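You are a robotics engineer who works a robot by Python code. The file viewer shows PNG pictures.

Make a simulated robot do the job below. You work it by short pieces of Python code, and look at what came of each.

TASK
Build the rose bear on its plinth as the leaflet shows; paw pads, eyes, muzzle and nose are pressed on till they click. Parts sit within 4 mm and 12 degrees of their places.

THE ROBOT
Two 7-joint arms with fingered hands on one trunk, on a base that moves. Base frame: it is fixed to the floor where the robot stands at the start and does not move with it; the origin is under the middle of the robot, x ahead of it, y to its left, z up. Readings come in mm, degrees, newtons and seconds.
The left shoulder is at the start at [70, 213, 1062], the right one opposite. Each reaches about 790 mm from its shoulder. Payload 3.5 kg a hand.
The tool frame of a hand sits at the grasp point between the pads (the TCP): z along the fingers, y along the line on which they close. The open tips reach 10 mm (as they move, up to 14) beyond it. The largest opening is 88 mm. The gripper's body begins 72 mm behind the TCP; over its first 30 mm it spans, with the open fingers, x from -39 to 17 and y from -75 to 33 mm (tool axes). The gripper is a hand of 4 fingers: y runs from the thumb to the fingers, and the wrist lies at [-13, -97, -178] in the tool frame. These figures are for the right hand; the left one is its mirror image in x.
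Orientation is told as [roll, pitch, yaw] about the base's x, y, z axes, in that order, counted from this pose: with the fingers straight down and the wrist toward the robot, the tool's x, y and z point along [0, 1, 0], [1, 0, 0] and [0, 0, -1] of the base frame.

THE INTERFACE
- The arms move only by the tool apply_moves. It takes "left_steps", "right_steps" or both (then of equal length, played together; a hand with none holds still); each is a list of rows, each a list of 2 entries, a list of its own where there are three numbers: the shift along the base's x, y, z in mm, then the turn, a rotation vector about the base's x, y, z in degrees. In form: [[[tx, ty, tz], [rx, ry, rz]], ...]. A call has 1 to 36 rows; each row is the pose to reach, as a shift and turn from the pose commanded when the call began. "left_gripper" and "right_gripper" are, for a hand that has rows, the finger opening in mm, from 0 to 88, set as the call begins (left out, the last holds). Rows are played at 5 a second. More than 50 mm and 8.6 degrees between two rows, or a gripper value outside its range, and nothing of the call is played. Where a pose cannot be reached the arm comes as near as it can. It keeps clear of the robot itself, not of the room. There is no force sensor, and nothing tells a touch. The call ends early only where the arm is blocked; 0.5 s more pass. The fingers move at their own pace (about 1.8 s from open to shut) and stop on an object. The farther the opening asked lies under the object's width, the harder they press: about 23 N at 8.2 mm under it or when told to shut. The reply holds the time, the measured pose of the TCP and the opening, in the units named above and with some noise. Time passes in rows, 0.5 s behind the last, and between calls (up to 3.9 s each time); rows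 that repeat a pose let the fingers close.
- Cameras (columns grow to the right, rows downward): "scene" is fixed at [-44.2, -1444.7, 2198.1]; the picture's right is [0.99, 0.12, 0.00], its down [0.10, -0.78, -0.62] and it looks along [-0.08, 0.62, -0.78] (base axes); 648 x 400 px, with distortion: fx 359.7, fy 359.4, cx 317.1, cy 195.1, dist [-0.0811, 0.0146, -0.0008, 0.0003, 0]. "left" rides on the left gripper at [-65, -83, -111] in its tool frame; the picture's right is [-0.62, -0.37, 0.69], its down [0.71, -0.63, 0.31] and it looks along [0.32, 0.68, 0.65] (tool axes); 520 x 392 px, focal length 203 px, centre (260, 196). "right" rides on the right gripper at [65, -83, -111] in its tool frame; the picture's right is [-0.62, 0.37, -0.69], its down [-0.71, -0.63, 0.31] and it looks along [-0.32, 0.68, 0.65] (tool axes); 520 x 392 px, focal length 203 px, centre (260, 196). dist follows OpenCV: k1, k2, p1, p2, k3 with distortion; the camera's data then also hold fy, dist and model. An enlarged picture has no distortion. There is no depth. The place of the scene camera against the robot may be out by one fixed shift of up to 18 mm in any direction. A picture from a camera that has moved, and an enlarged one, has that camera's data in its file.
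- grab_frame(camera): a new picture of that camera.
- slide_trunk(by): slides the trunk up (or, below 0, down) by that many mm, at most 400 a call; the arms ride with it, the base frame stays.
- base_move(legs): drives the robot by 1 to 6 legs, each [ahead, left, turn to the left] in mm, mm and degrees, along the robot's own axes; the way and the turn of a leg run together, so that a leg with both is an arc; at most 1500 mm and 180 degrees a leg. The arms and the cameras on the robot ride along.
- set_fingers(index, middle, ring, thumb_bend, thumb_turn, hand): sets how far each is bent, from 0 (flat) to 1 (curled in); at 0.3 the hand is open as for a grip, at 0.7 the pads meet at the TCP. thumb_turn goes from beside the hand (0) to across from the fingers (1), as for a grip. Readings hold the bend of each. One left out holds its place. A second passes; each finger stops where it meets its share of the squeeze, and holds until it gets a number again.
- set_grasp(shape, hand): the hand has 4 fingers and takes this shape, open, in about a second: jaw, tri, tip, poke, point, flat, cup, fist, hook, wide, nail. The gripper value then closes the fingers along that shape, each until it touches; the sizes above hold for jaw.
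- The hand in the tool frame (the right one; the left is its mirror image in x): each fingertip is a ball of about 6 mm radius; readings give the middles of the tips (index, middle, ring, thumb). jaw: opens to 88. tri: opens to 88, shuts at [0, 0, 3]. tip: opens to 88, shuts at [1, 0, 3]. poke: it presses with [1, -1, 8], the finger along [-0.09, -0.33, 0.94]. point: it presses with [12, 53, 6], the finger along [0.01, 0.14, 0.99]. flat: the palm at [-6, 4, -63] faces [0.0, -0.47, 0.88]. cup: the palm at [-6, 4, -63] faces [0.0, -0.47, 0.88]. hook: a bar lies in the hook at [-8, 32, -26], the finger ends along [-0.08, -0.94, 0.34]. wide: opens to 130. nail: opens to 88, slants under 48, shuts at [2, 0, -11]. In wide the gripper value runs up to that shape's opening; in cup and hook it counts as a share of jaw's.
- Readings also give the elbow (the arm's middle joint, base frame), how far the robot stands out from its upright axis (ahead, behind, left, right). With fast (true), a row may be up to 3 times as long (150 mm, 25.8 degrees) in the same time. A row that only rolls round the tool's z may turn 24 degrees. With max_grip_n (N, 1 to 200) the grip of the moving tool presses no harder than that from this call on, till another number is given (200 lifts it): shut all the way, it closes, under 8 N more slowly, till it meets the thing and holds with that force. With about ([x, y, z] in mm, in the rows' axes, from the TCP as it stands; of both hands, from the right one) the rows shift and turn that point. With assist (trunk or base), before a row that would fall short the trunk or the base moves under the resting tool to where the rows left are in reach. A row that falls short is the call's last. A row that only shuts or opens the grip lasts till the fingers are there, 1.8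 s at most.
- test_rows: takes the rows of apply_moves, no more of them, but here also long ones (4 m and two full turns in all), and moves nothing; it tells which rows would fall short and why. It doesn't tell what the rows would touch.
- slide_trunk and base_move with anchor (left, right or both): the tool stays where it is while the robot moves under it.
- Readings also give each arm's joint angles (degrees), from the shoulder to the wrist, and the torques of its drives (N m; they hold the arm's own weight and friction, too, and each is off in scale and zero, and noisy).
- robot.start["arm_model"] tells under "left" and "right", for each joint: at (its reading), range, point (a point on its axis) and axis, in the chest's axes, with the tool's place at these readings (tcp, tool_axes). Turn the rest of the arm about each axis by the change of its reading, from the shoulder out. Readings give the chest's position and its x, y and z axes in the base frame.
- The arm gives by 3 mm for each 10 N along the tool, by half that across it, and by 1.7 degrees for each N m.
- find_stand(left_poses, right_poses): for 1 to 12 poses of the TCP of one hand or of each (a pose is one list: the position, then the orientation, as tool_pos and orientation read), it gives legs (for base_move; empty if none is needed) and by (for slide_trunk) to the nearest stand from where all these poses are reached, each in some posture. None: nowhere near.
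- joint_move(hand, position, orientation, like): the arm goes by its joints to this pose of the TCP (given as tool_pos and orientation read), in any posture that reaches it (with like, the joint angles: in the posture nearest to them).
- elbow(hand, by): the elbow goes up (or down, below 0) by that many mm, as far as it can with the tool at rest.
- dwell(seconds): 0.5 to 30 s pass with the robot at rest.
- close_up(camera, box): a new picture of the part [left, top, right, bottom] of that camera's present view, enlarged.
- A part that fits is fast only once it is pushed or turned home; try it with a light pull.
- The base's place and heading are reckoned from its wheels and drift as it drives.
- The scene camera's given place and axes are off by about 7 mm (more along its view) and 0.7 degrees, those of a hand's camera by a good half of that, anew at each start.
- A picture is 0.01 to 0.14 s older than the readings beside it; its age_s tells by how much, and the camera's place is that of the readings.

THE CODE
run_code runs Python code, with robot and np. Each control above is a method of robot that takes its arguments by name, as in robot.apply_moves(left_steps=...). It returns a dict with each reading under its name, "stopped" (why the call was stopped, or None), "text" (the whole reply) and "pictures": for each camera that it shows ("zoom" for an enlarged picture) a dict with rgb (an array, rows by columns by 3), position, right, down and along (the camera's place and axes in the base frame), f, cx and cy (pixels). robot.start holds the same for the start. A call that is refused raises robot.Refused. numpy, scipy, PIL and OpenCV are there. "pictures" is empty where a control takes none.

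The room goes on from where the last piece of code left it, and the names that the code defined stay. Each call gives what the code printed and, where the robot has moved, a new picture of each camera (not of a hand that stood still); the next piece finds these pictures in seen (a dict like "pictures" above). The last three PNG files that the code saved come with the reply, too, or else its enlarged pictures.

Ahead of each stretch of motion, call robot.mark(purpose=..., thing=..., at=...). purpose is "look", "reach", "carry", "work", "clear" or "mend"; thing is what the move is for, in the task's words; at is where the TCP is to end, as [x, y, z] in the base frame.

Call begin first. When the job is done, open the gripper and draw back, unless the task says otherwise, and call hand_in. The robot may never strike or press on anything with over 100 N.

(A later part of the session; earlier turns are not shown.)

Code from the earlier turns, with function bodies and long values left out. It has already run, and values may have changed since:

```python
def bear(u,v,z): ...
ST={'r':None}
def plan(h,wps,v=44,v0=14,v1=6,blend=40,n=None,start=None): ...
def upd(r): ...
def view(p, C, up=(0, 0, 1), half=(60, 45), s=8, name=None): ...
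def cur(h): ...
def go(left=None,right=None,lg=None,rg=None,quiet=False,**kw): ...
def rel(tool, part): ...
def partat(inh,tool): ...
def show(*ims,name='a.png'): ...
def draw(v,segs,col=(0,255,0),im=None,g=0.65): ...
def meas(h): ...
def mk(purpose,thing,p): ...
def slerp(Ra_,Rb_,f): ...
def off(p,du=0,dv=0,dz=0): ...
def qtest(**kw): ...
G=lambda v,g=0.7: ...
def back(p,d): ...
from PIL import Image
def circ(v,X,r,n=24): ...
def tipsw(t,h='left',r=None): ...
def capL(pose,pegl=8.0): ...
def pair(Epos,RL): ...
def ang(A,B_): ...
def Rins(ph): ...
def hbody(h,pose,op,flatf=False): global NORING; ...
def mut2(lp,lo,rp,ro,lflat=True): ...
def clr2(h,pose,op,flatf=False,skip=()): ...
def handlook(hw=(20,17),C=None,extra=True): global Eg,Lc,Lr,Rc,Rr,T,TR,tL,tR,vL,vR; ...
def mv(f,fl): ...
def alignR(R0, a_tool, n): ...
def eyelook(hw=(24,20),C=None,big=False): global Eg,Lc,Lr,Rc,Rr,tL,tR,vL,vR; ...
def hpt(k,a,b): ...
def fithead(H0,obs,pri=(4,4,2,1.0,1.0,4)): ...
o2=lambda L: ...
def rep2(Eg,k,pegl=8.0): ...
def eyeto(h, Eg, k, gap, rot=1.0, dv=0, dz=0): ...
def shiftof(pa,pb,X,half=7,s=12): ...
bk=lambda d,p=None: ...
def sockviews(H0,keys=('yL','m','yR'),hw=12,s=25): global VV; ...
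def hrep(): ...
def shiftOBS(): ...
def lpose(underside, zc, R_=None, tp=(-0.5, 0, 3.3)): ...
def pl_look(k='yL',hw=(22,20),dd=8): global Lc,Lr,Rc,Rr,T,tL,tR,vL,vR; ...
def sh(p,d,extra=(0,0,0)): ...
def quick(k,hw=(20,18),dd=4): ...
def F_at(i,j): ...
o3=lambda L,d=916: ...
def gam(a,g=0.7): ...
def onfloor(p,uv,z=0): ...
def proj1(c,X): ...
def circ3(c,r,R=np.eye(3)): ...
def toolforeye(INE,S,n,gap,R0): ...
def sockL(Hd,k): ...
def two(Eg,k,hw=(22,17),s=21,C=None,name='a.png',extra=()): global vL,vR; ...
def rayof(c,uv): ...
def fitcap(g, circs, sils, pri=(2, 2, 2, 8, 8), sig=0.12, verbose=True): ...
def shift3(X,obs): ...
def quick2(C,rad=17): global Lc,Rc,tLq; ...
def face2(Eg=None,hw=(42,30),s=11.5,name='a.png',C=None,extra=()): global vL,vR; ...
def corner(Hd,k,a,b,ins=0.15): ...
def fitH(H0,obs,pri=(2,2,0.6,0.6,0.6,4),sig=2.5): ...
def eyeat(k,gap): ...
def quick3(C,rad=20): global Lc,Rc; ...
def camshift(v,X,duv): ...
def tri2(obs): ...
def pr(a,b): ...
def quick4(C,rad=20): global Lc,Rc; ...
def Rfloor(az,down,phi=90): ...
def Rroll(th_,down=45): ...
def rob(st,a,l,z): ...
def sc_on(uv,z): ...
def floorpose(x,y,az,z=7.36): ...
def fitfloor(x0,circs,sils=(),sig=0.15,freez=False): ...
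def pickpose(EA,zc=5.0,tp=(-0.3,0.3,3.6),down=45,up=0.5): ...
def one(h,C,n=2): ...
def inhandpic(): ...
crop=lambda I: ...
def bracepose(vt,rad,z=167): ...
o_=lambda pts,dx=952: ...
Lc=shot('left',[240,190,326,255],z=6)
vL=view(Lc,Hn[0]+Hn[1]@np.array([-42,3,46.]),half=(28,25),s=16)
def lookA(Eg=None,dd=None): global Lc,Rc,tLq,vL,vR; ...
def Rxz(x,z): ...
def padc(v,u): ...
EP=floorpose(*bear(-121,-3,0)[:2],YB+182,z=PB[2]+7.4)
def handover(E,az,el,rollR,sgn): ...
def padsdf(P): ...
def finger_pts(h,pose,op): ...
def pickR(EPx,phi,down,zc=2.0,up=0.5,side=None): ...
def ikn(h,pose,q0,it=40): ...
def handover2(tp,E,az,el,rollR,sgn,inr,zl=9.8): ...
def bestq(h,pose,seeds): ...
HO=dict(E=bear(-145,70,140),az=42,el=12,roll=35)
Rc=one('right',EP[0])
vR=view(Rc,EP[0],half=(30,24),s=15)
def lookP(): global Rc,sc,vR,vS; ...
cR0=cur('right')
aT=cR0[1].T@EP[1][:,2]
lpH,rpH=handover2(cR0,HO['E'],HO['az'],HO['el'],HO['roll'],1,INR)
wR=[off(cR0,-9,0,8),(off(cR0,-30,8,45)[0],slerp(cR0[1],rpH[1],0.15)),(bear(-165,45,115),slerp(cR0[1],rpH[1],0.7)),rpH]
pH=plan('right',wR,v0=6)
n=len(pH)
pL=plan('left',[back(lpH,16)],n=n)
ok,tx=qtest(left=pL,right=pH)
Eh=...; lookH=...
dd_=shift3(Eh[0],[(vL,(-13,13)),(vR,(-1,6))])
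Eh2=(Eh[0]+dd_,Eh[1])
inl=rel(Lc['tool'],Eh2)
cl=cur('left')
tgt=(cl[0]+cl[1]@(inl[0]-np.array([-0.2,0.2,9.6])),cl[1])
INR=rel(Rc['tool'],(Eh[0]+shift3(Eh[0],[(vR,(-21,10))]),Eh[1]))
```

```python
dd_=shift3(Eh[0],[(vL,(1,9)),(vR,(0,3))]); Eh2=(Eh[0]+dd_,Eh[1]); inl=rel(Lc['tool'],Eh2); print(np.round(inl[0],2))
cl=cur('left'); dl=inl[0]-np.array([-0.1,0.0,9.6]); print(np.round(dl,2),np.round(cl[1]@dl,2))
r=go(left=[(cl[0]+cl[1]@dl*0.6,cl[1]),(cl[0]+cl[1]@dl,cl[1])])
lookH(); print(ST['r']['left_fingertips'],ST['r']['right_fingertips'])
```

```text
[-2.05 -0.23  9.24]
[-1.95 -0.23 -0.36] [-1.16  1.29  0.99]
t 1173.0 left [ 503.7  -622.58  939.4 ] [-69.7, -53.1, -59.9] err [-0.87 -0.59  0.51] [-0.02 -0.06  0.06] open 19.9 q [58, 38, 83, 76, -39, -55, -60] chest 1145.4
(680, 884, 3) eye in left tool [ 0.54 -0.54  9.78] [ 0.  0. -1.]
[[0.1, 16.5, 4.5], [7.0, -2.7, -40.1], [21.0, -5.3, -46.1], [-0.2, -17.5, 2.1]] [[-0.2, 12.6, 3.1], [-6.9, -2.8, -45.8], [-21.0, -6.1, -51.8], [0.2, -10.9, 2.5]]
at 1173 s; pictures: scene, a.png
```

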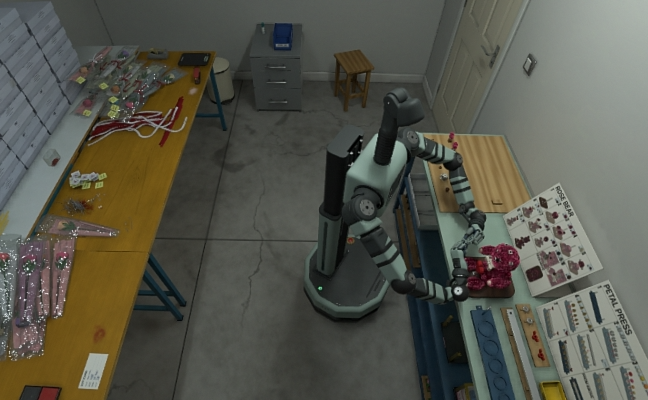

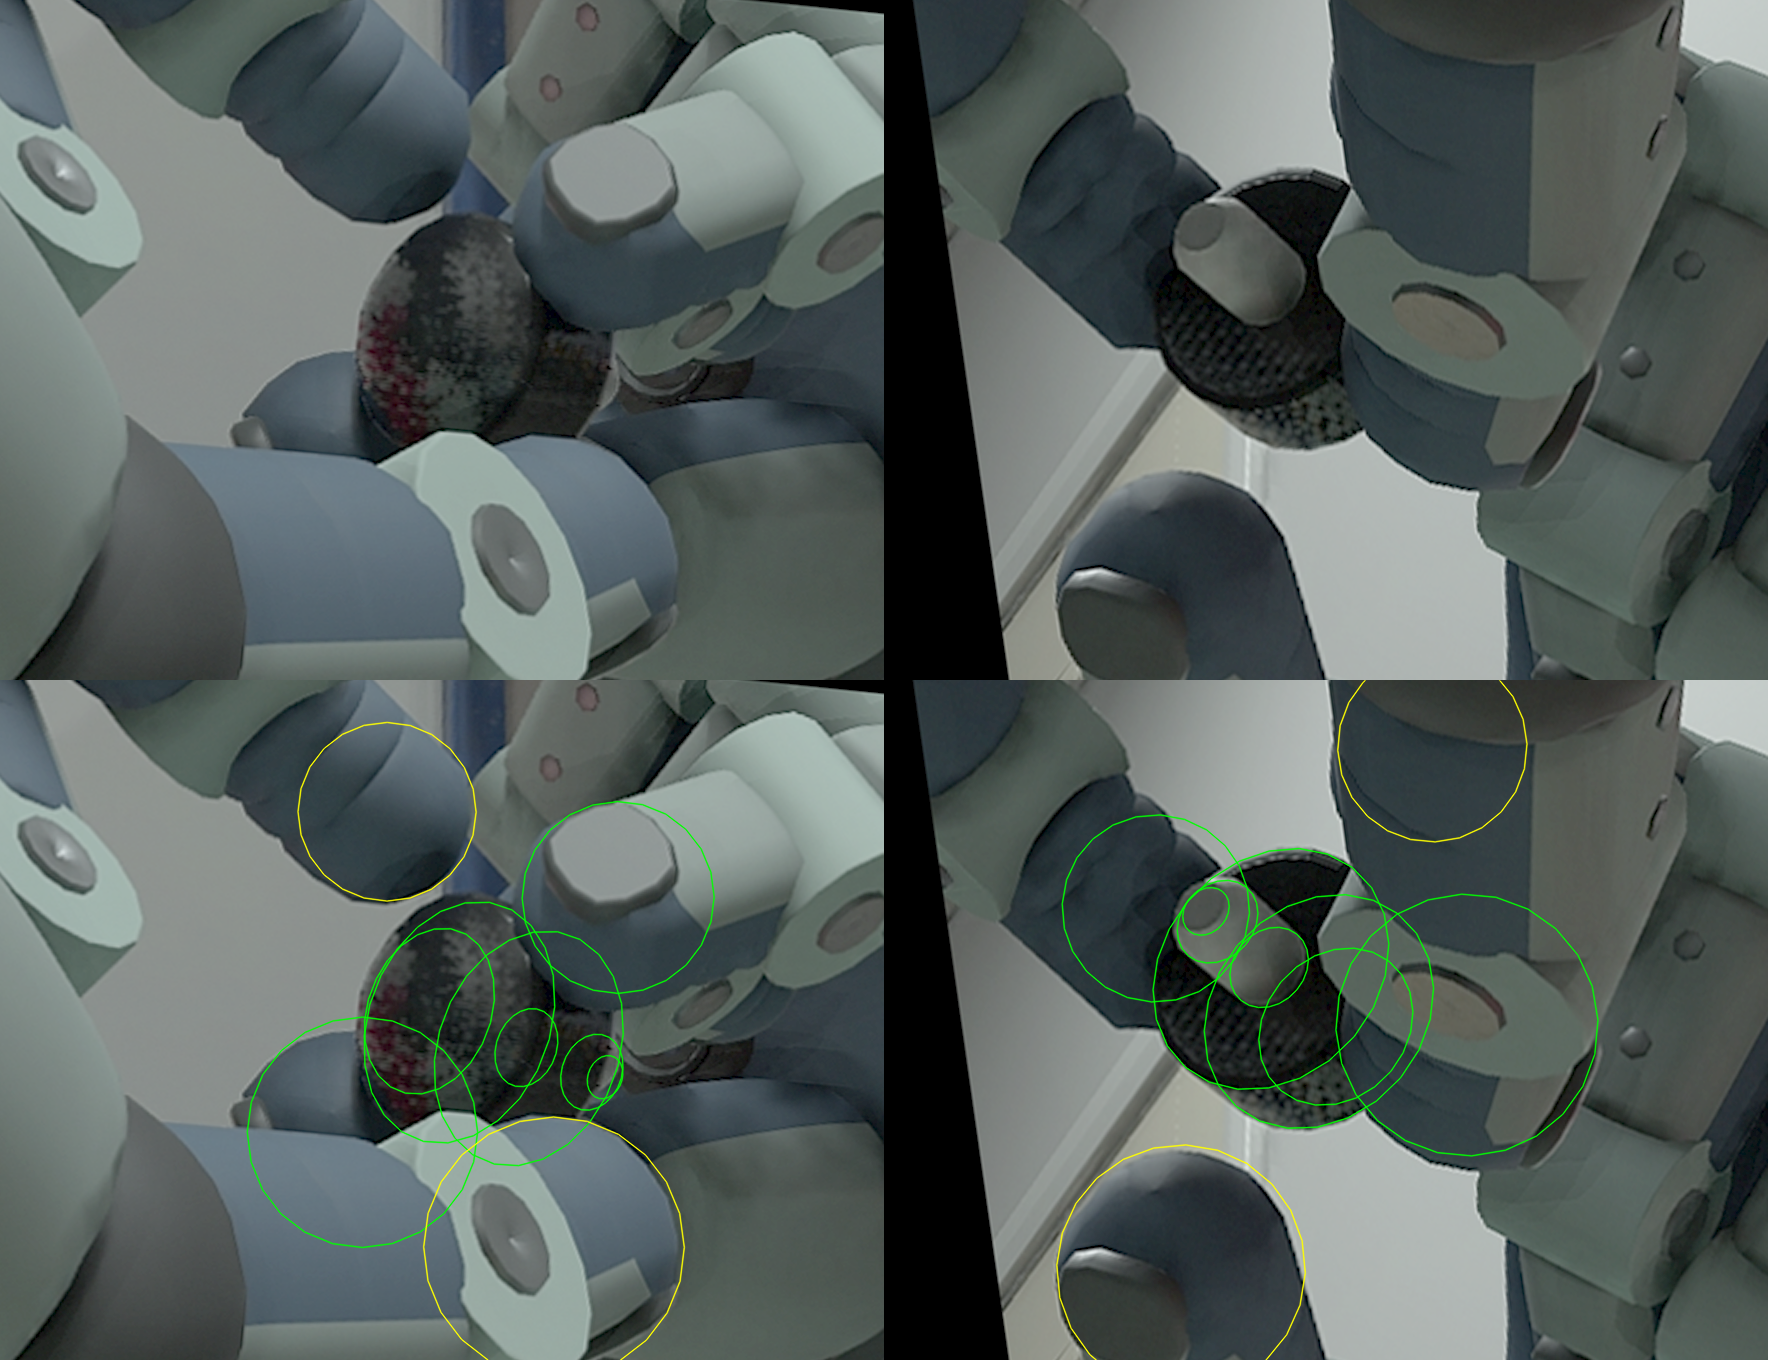

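```python
dd_=shift3(Eh[0],[(vL,(-2,-10)),(vR,(1,-6))]); Eh2=(Eh[0]+dd_,Eh[1]); inl=rel(Lc['tool'],Eh2); print(np.round(inl[0],2))
cl=cur('left')
r=go(left=[(cl[0]-cl[1][:,2]*0.7,cl[1])])
lookH(); print(ST['r']['left_fingertips'],ST['r']['right_fingertips'])
```

```text
[ 0.21 -0.13  9.44]
t 1173.4 left [ 505.5  -622.75  939.5 ] [-69.8, -53.1, -59.9] err [ 0.47 -1.27  0.47] [-0.05 -0.01 -0.02] open 19.9 q [58, 38, 84, 76, -39, -55, -60] chest 1145.4
(680, 884, 3) eye in left tool [-0.05 -0.85 10.74] [ 0.  0. -1.]
[[0.1, 16.5, 4.5], [7.0, -2.7, -40.1], [21.0, -5.3, -46.1], [-0.2, -17.5, 2.1]] [[-0.2, 12.6, 3.1], [-6.9, -2.8, -45.8], [-21.0, -6.1, -51.8], [0.2, -10.9, 2.5]]
at 1173 s; pictures: scene, a.png
```

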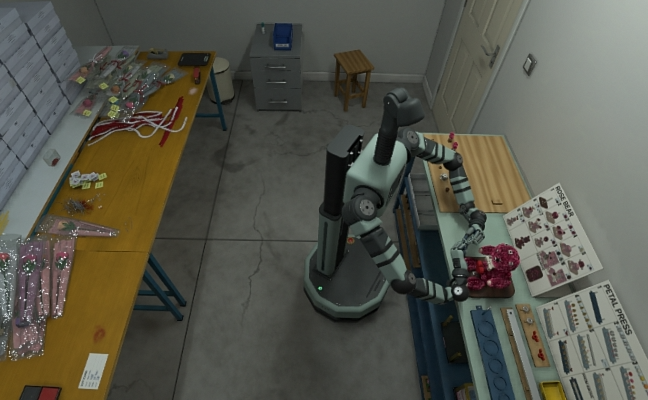

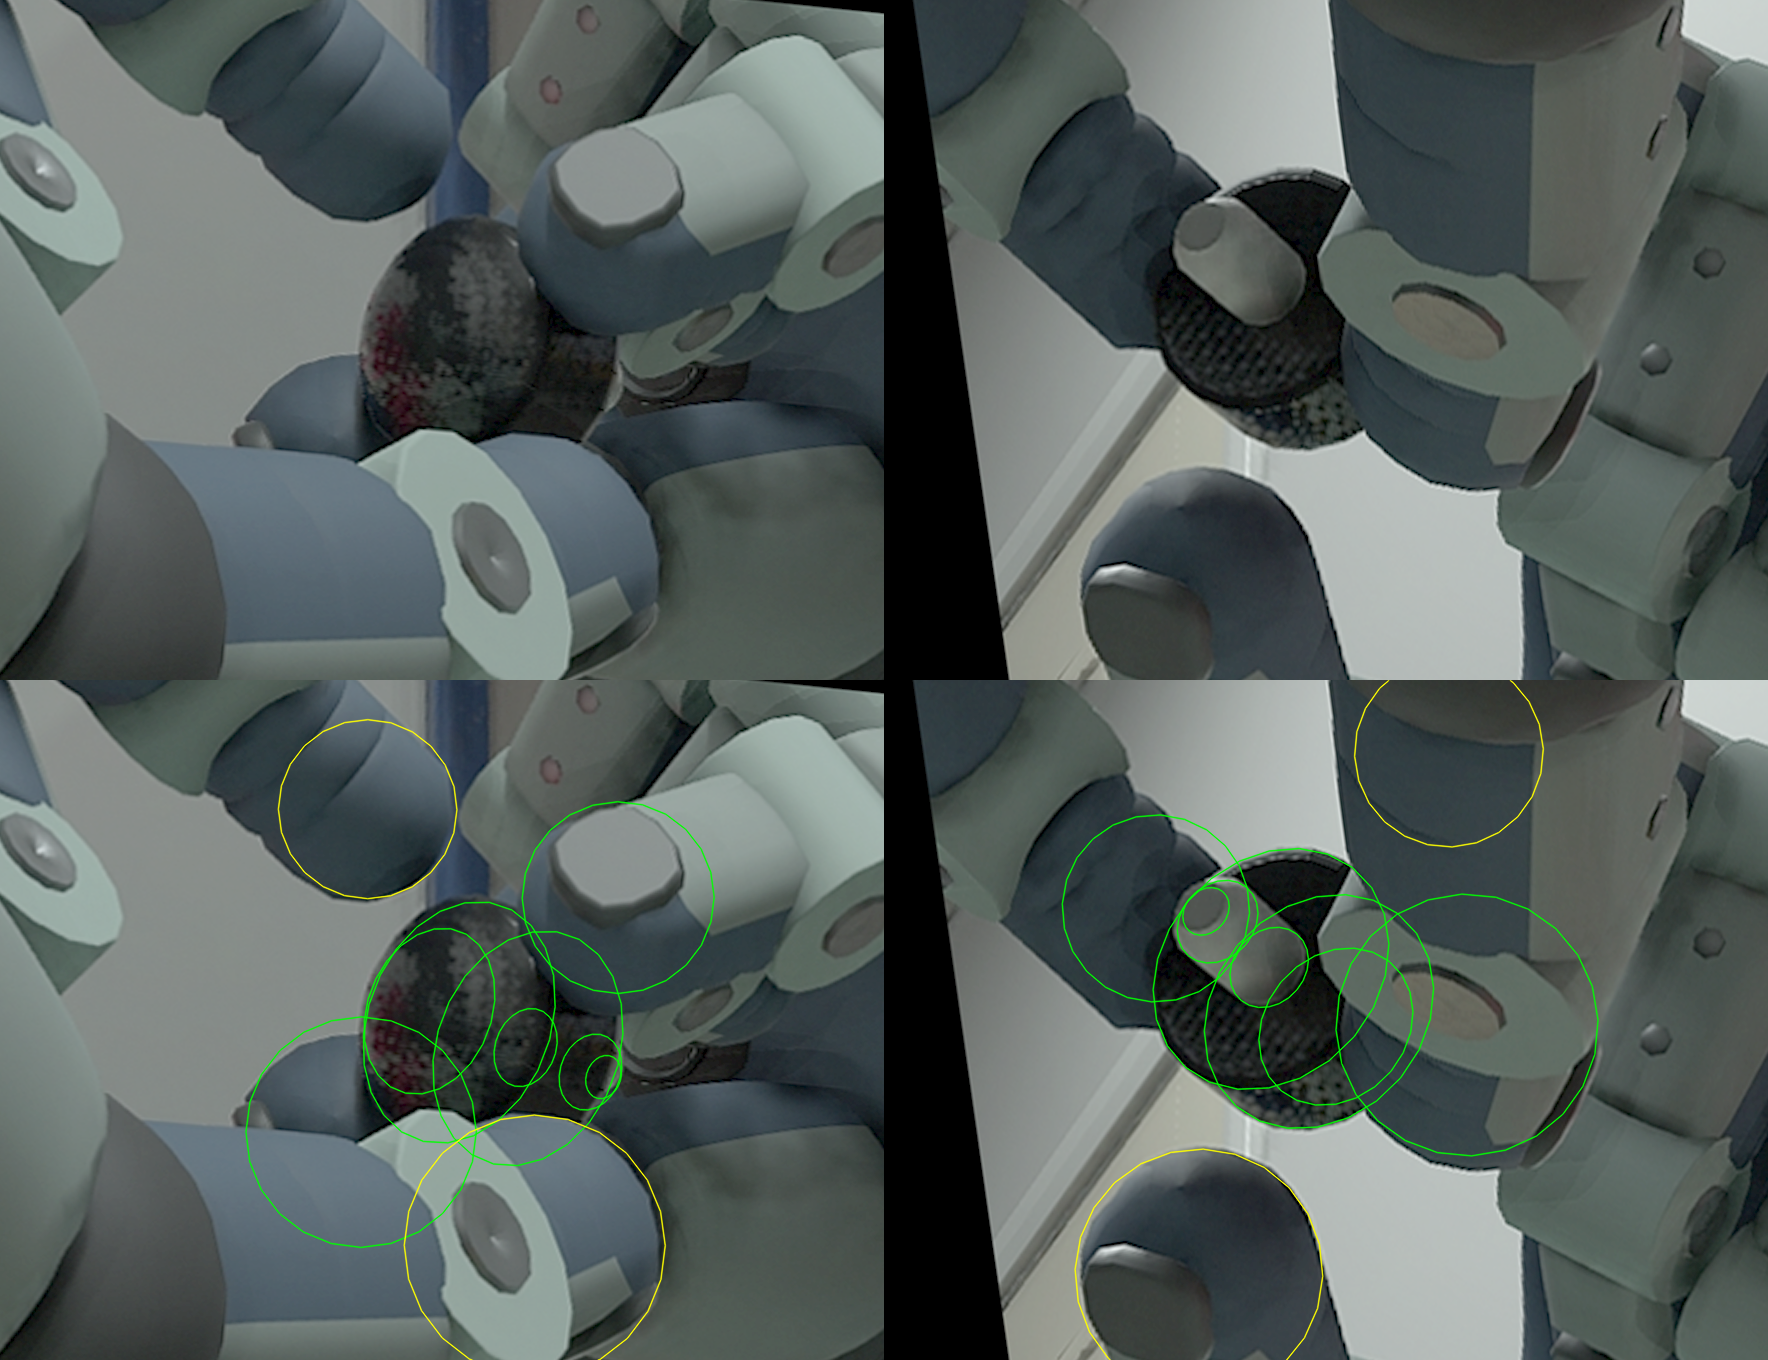

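```python
dd_=shift3(Eh[0],[(vL,(2,-7)),(vR,(-4,1))]); Eh2=(Eh[0]+dd_,Eh[1]); inl=rel(Lc['tool'],Eh2); print(np.round(inl[0],2))
dd_=shift3(Eh[0],[(vL,(-4,-7)),(vR,(-4,1))]); print('vs camera model',np.round(rel(Lc['tool'],(Eh[0]+dd_,Eh[1]))[0],2))
for k,v_ in globals().copy().items():
    if k.startswith('IN') and isinstance(v_,tuple) and len(v_)==2:
        try: print(k,np.round(v_[0],2),np.round(v_[1][:,2],3))
        except: pass
```

```text
[-0.59 -0.88 10.28]
vs camera model [-0.53 -0.84 10.05]
INH [-0.14 -1.56  5.41] [0.01 0.   1.  ]
INH1 [-0.63 -0.07  7.48] [-0.02 -0.02  1.  ]
INC [28.34 -0.66  4.8 ] [ 0.23  0.01 -0.97]
INHe [4.91 2.13 3.97] [ 0.42 -0.01 -0.91]
INA [3.04 0.57 6.8 ] [-0.72  0.06 -0.69]
INH_ [ 4.59 -6.42 46.92] [ 0.04  0.04 -1.  ]
INE [-4.49 -1.08  9.07] [ 0.01  0.06 -1.  ]
INL [-4.49 -1.08  9.07] [ 0.01  0.06 -1.  ]
INS [ 594.27 -671.95  975.76] [ 0.96  0.25 -0.13]
INR [2.32 0.94 0.53] [-0.31  0.04  0.95]
INE2 [-0.59 -1.91  8.56] [-0.03  0.05 -1.  ]
INR2 [-1.23  0.    1.92] [0.62 0.   0.79]
INL0 [-0.4  0.3  9.8] [ 0.  0. -1.]
at 1173 s; pictures: none, as the robot has not moved
```

```python
cl=cur('left')
r=go(left=[(cl[0]+cl[1]@np.array([-0.4,-0.3,0.5]),cl[1])])
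lookH(); print(ST['r']['left_fingertips'],ST['r']['right_fingertips'])
```

```text
t 1173.8 left [ 504.78 -621.46  938.6 ] [-69.8, -53.2, -60.0] err [ 0.44  0.04 -0.32] [-0.14 -0.06 -0.12] open 19.9 q [58, 38, 83, 76, -39, -55, -60] chest 1145.4
(680, 884, 3) eye in left tool [ 0.38 -0.1  10.07] [ 0.  0. -1.]
[[0.1, 16.5, 4.5], [7.0, -2.7, -40.1], [21.0, -5.3, -46.1], [-0.2, -17.5, 2.1]] [[-0.2, 12.6, 3.1], [-6.9, -2.8, -45.8], [-21.0, -6.1, -51.8], [0.2, -10.9, 2.5]]
at 1174 s; pictures: scene, a.png
```

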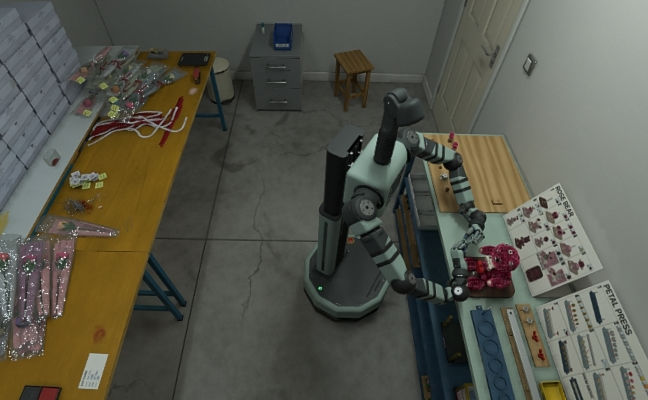

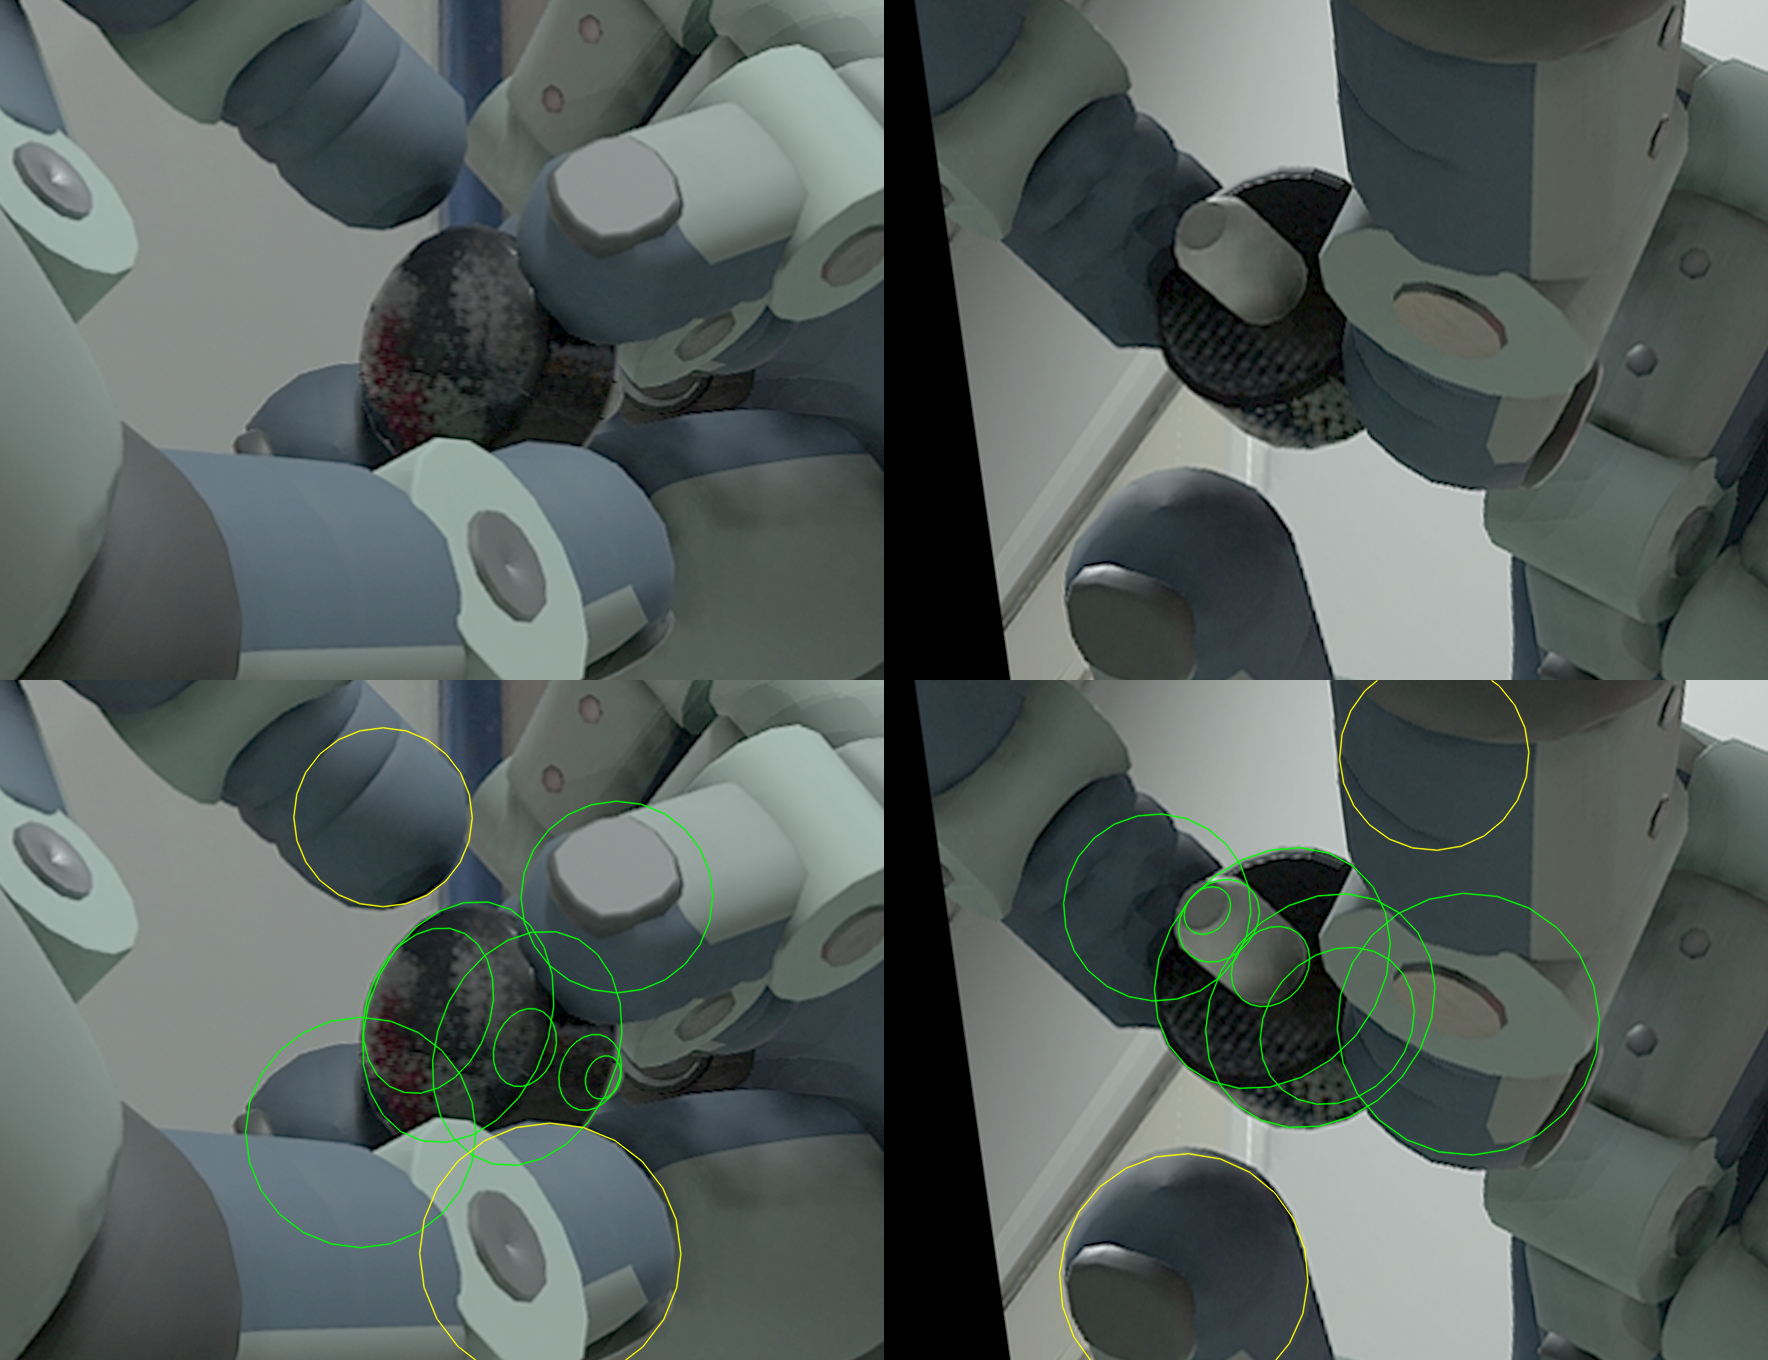

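```python
dd_=shift3(Eh[0],[(vL,(3,3)),(vR,(-3,6))]); Eh2=(Eh[0]+dd_,Eh[1]); inl=rel(Lc['tool'],Eh2); print(np.round(inl[0],2))
r=go(left=[cur('left')],lg=0,max_grip_n=4)
lookH(); print(ST['r']['left_fingertips'],ST['r']['right_fingertips'])
```

```text
[ 0.28 -0.45  9.99]
t 1174.9 left [ 504.98 -621.46  938.8 ] [-69.8, -53.2, -60.0] err [ 0.64  0.04 -0.12] [-0.14 -0.06 -0.12] open 8.3 q [58, 38, 83, 76, -39, -55, -60] chest 1145.4
(680, 884, 3) eye in left tool [ 0.43 -0.31 10.29] [ 0.  0. -1.]
[[0.0, 10.8, 3.8], [7.6, -3.5, -43.3], [21.4, -5.9, -48.7], [0.7, -12.0, 2.5]] [[-0.2, 12.6, 3.1], [-6.9, -2.8, -45.8], [-21.0, -6.1, -51.8], [0.2, -10.9, 2.5]]
at 1175 s; pictures: scene, left, a.png
```

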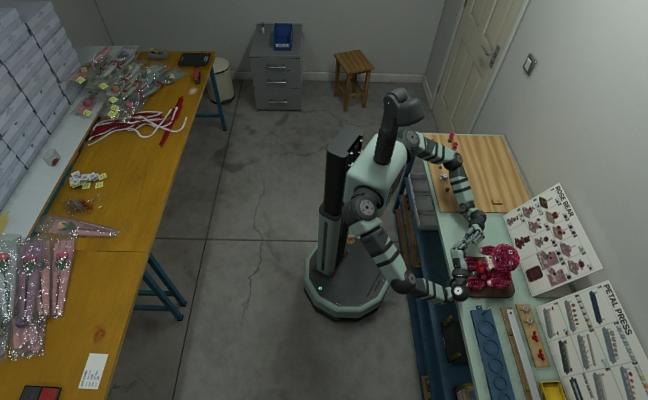

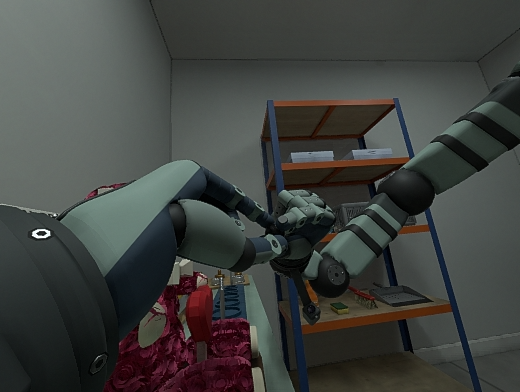

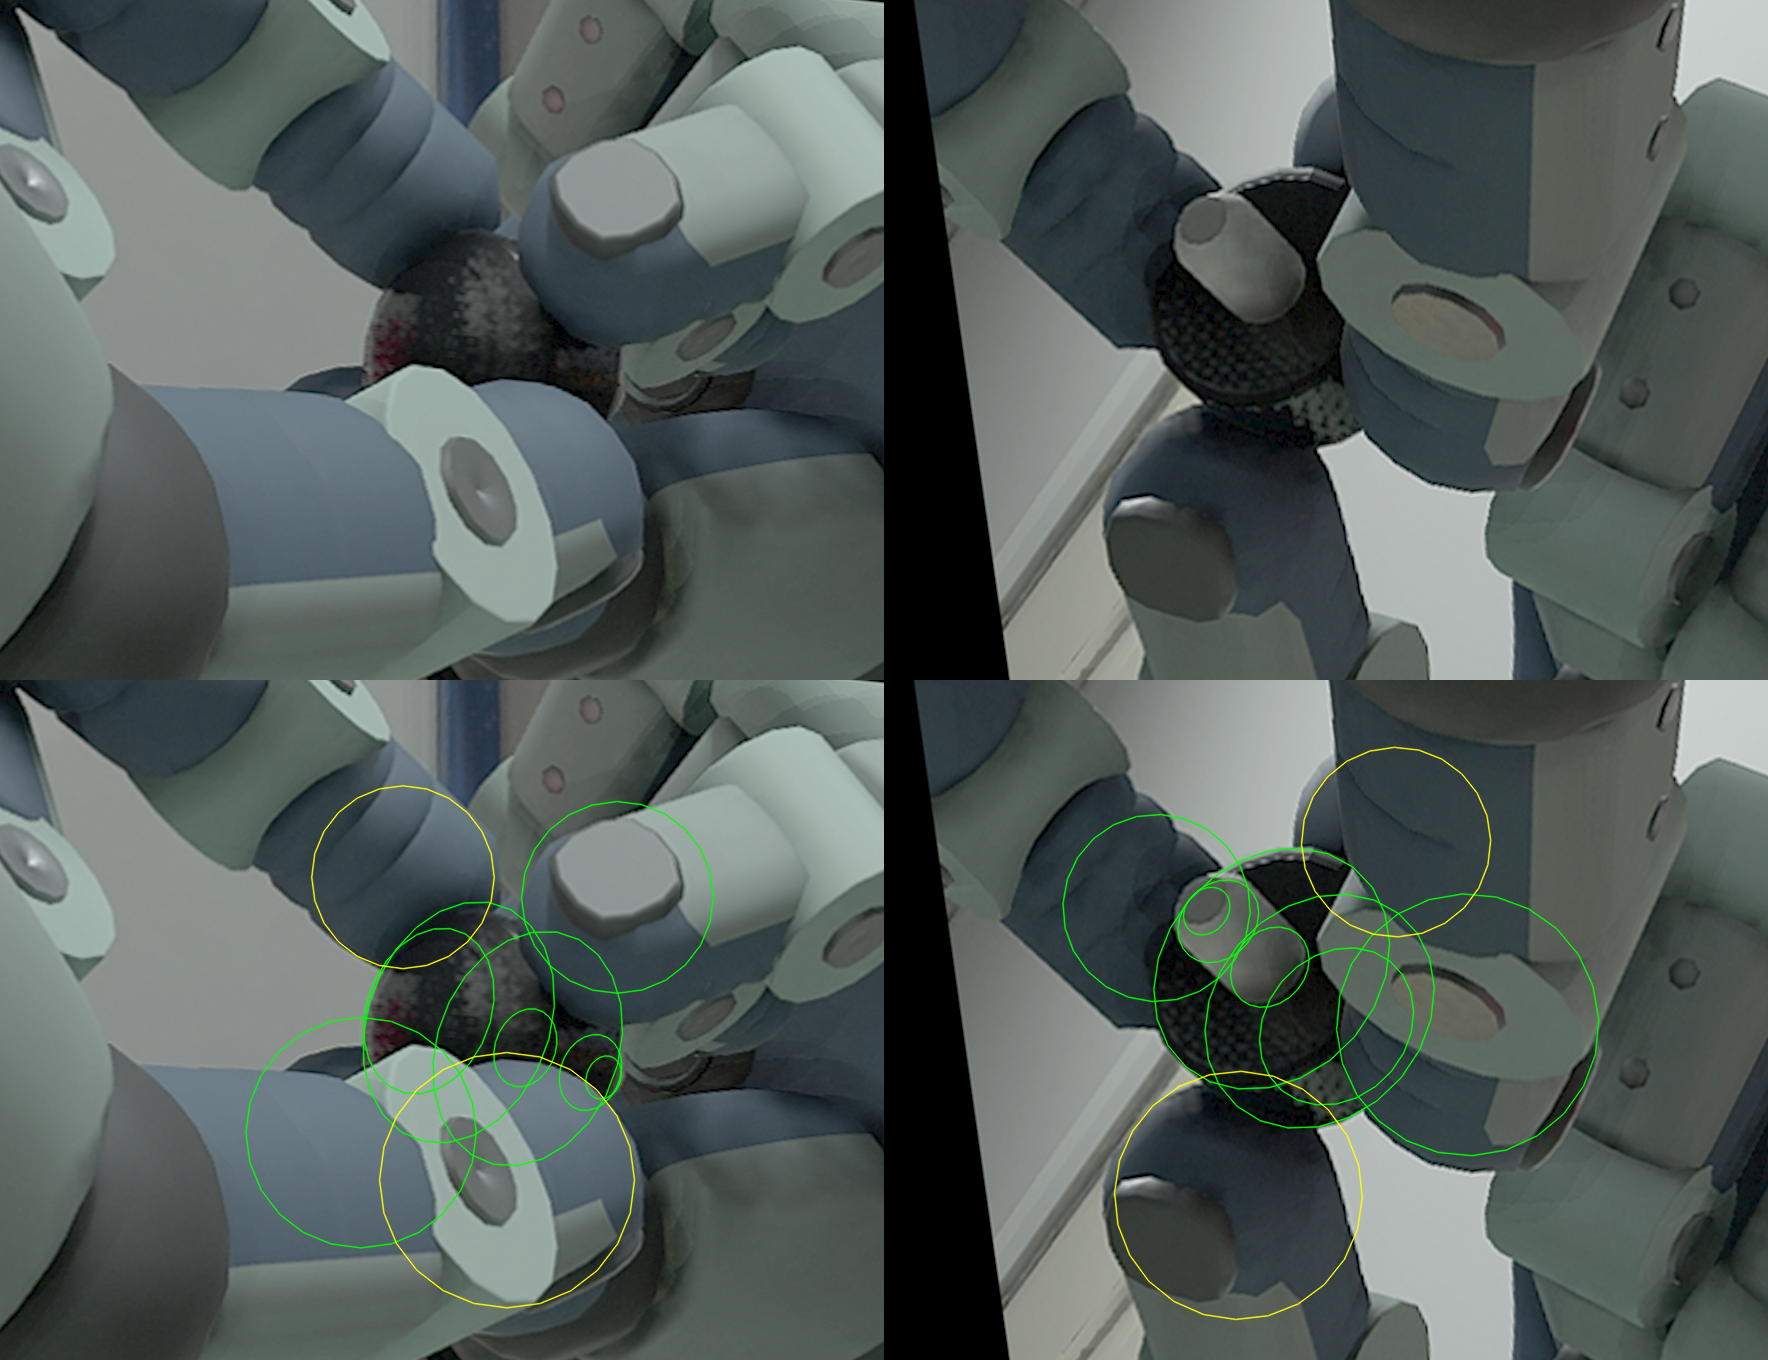

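```python
def eyepic():
    p=one('left',partat((np.array([0,0,6.]),np.eye(3)),meas('left'))[0],n=1); return p
p0=eyepic()
r=go(right=[cur('right')],rg=24,max_grip_n=15)
p1=eyepic()
lookH(); print(ST['r']['left_fingertips'],ST['r']['left_opening'])
show(gam(p0['rgb'],0.55),gam(p1['rgb'],0.55),name='b.png')
```

```text
t 1176.4 right [ 499.21 -630.44  937.5 ] [-85.3, -34.7, 142.3] err [-0.4  -1.15  0.06] [-0.03 -0.12 -0.23] open 23.5 q [60, 23, 77, 57, -67, -76, -120] chest 1145.4
(680, 884, 3) eye in left tool [ 0.39 -0.15 10.05] [ 0.  0. -1.]
[[0.3, 9.9, 4.1], [6.4, -2.7, -45.7], [21.7, -5.7, -51.4], [0.7, -12.0, 2.5]] 8.4
at 1176 s; pictures: scene, right, a.png, b.png
```

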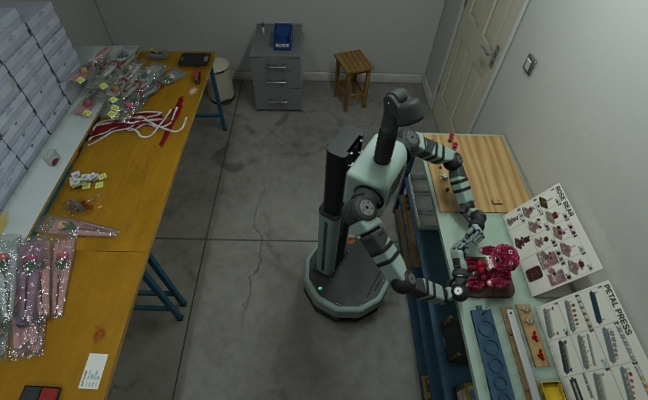

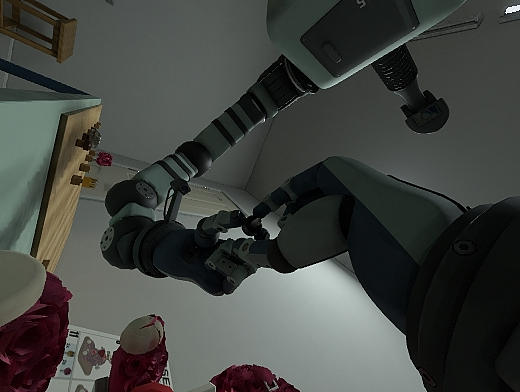

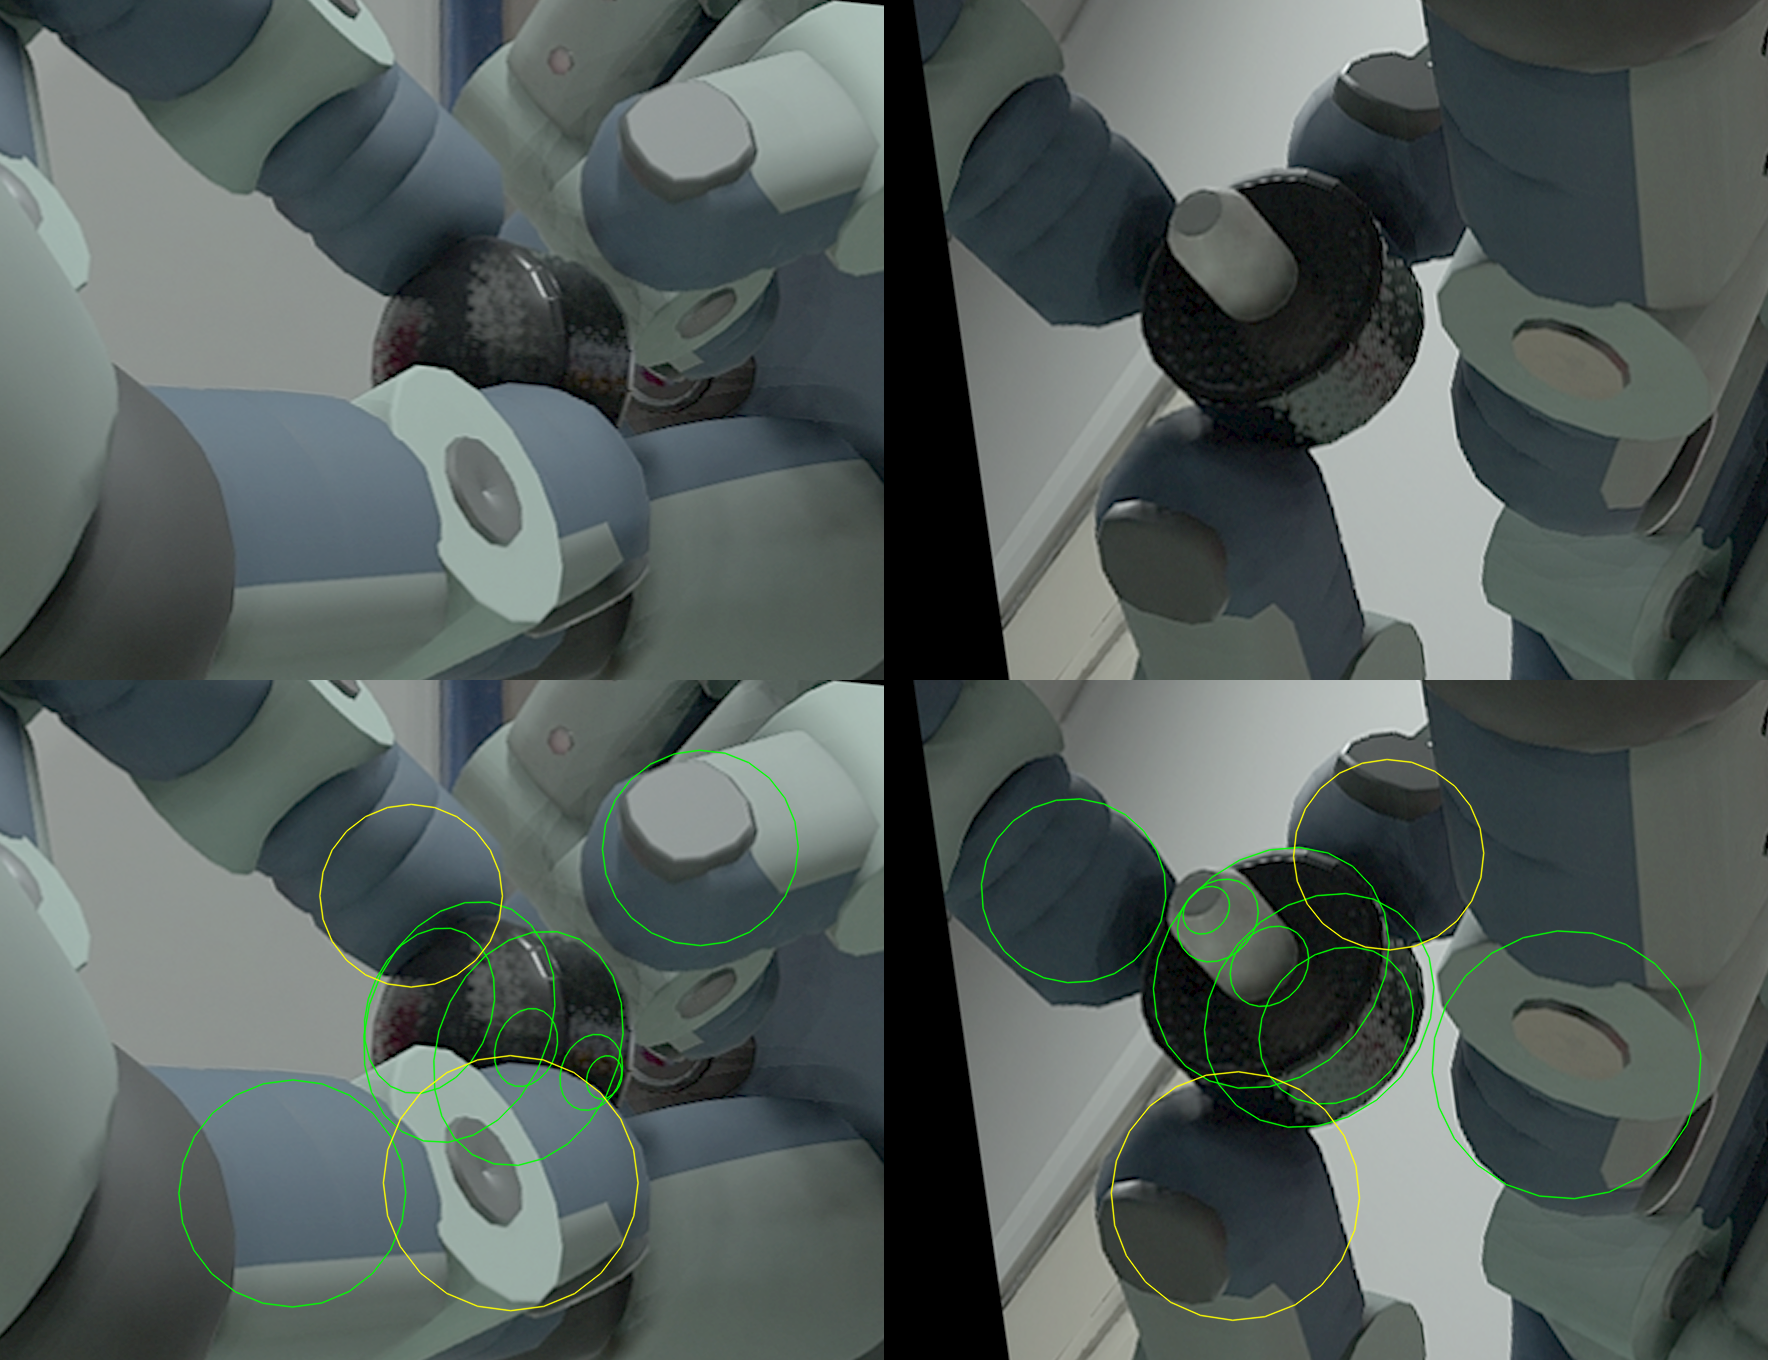

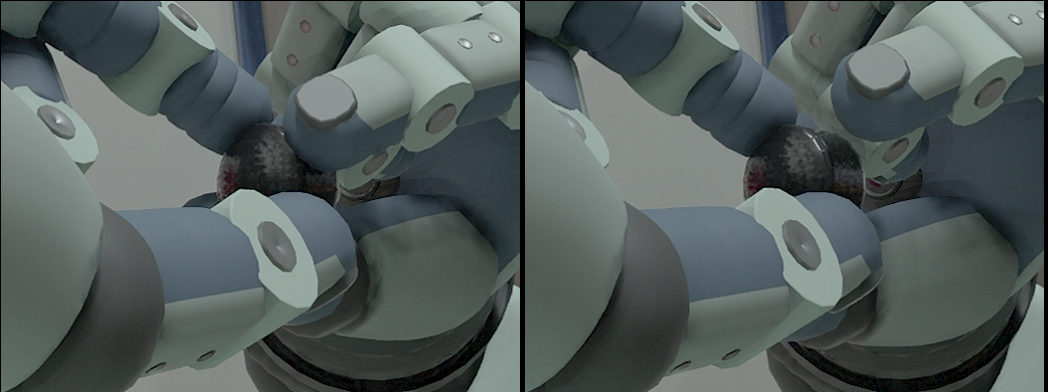

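```python
o=lambda pts:[(x-884,y) for x,y in pts]
circs=[(vR,0.3,7.36,o([(1143,310),(1148,345),(1170,385),(1290,168),(1330,175),(1360,195)])),
       (vR,6.5,7.36,o([(1423,320),(1415,365),(1385,415),(1340,441),(1415,275)])),
       (vR,-8,1.4,o([(1173,217),(1197,191),(1222,208),(1198,236)])),
       (vR,0,2.45,o([(1297,275),(1280,311),(1250,322)])),
       (vL,0.3,7.36,[(629,345),(618,300),(595,272),(627,400)]),
       (vL,6.5,7.36,[(373,360),(385,305),(480,236),(440,250)])]
sils=[(vR,2.45,o([(1185,270),(1215,303),(1250,205),(1285,247)]))]
Eg=fitcap(Eh,circs,sils); INA=rel(Lc['tool'],Eg); print(np.round(INA[0],2),np.round(INA[1][:,2],3))
pa=one('right',Eg[0],n=1); r=upd(robot.dwell(seconds=2)); pb=one('right',Eg[0],n=1)
va=view(pa,Eg[0],half=(18,18),s=22); vb=view(pb,Eg[0],half=(18,18),s=22)
show(draw(va,capL(Eg),g=0.5),draw(vb,capL(Eg),g=0.5)); print(ST['r']['left_fingertips'],ST['r']['left_opening'])
```

```text
x [-0.69 -0.46 -0.39 -2.39 -5.24] res [ 0.8  0.3  1.7  2.4  2.2  1.8  0.3  1.5  3.7  1.6  0.4  0.6  0.7  0.5  0.   1.   0.1  0.3  0.7  0.5  0.1  0.5  1.5  2.7  0.1  0.6  0.7  0.9  0.3 -0. ]
[ 0.35 -0.43 10.92] [ 0.04 -0.09 -0.99]
[[0.3, 9.9, 4.1], [6.4, -2.7, -45.7], [21.7, -5.7, -51.4], [0.7, -12.0, 2.5]] 8.4
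at 1178 s; pictures: scene, a.png
```

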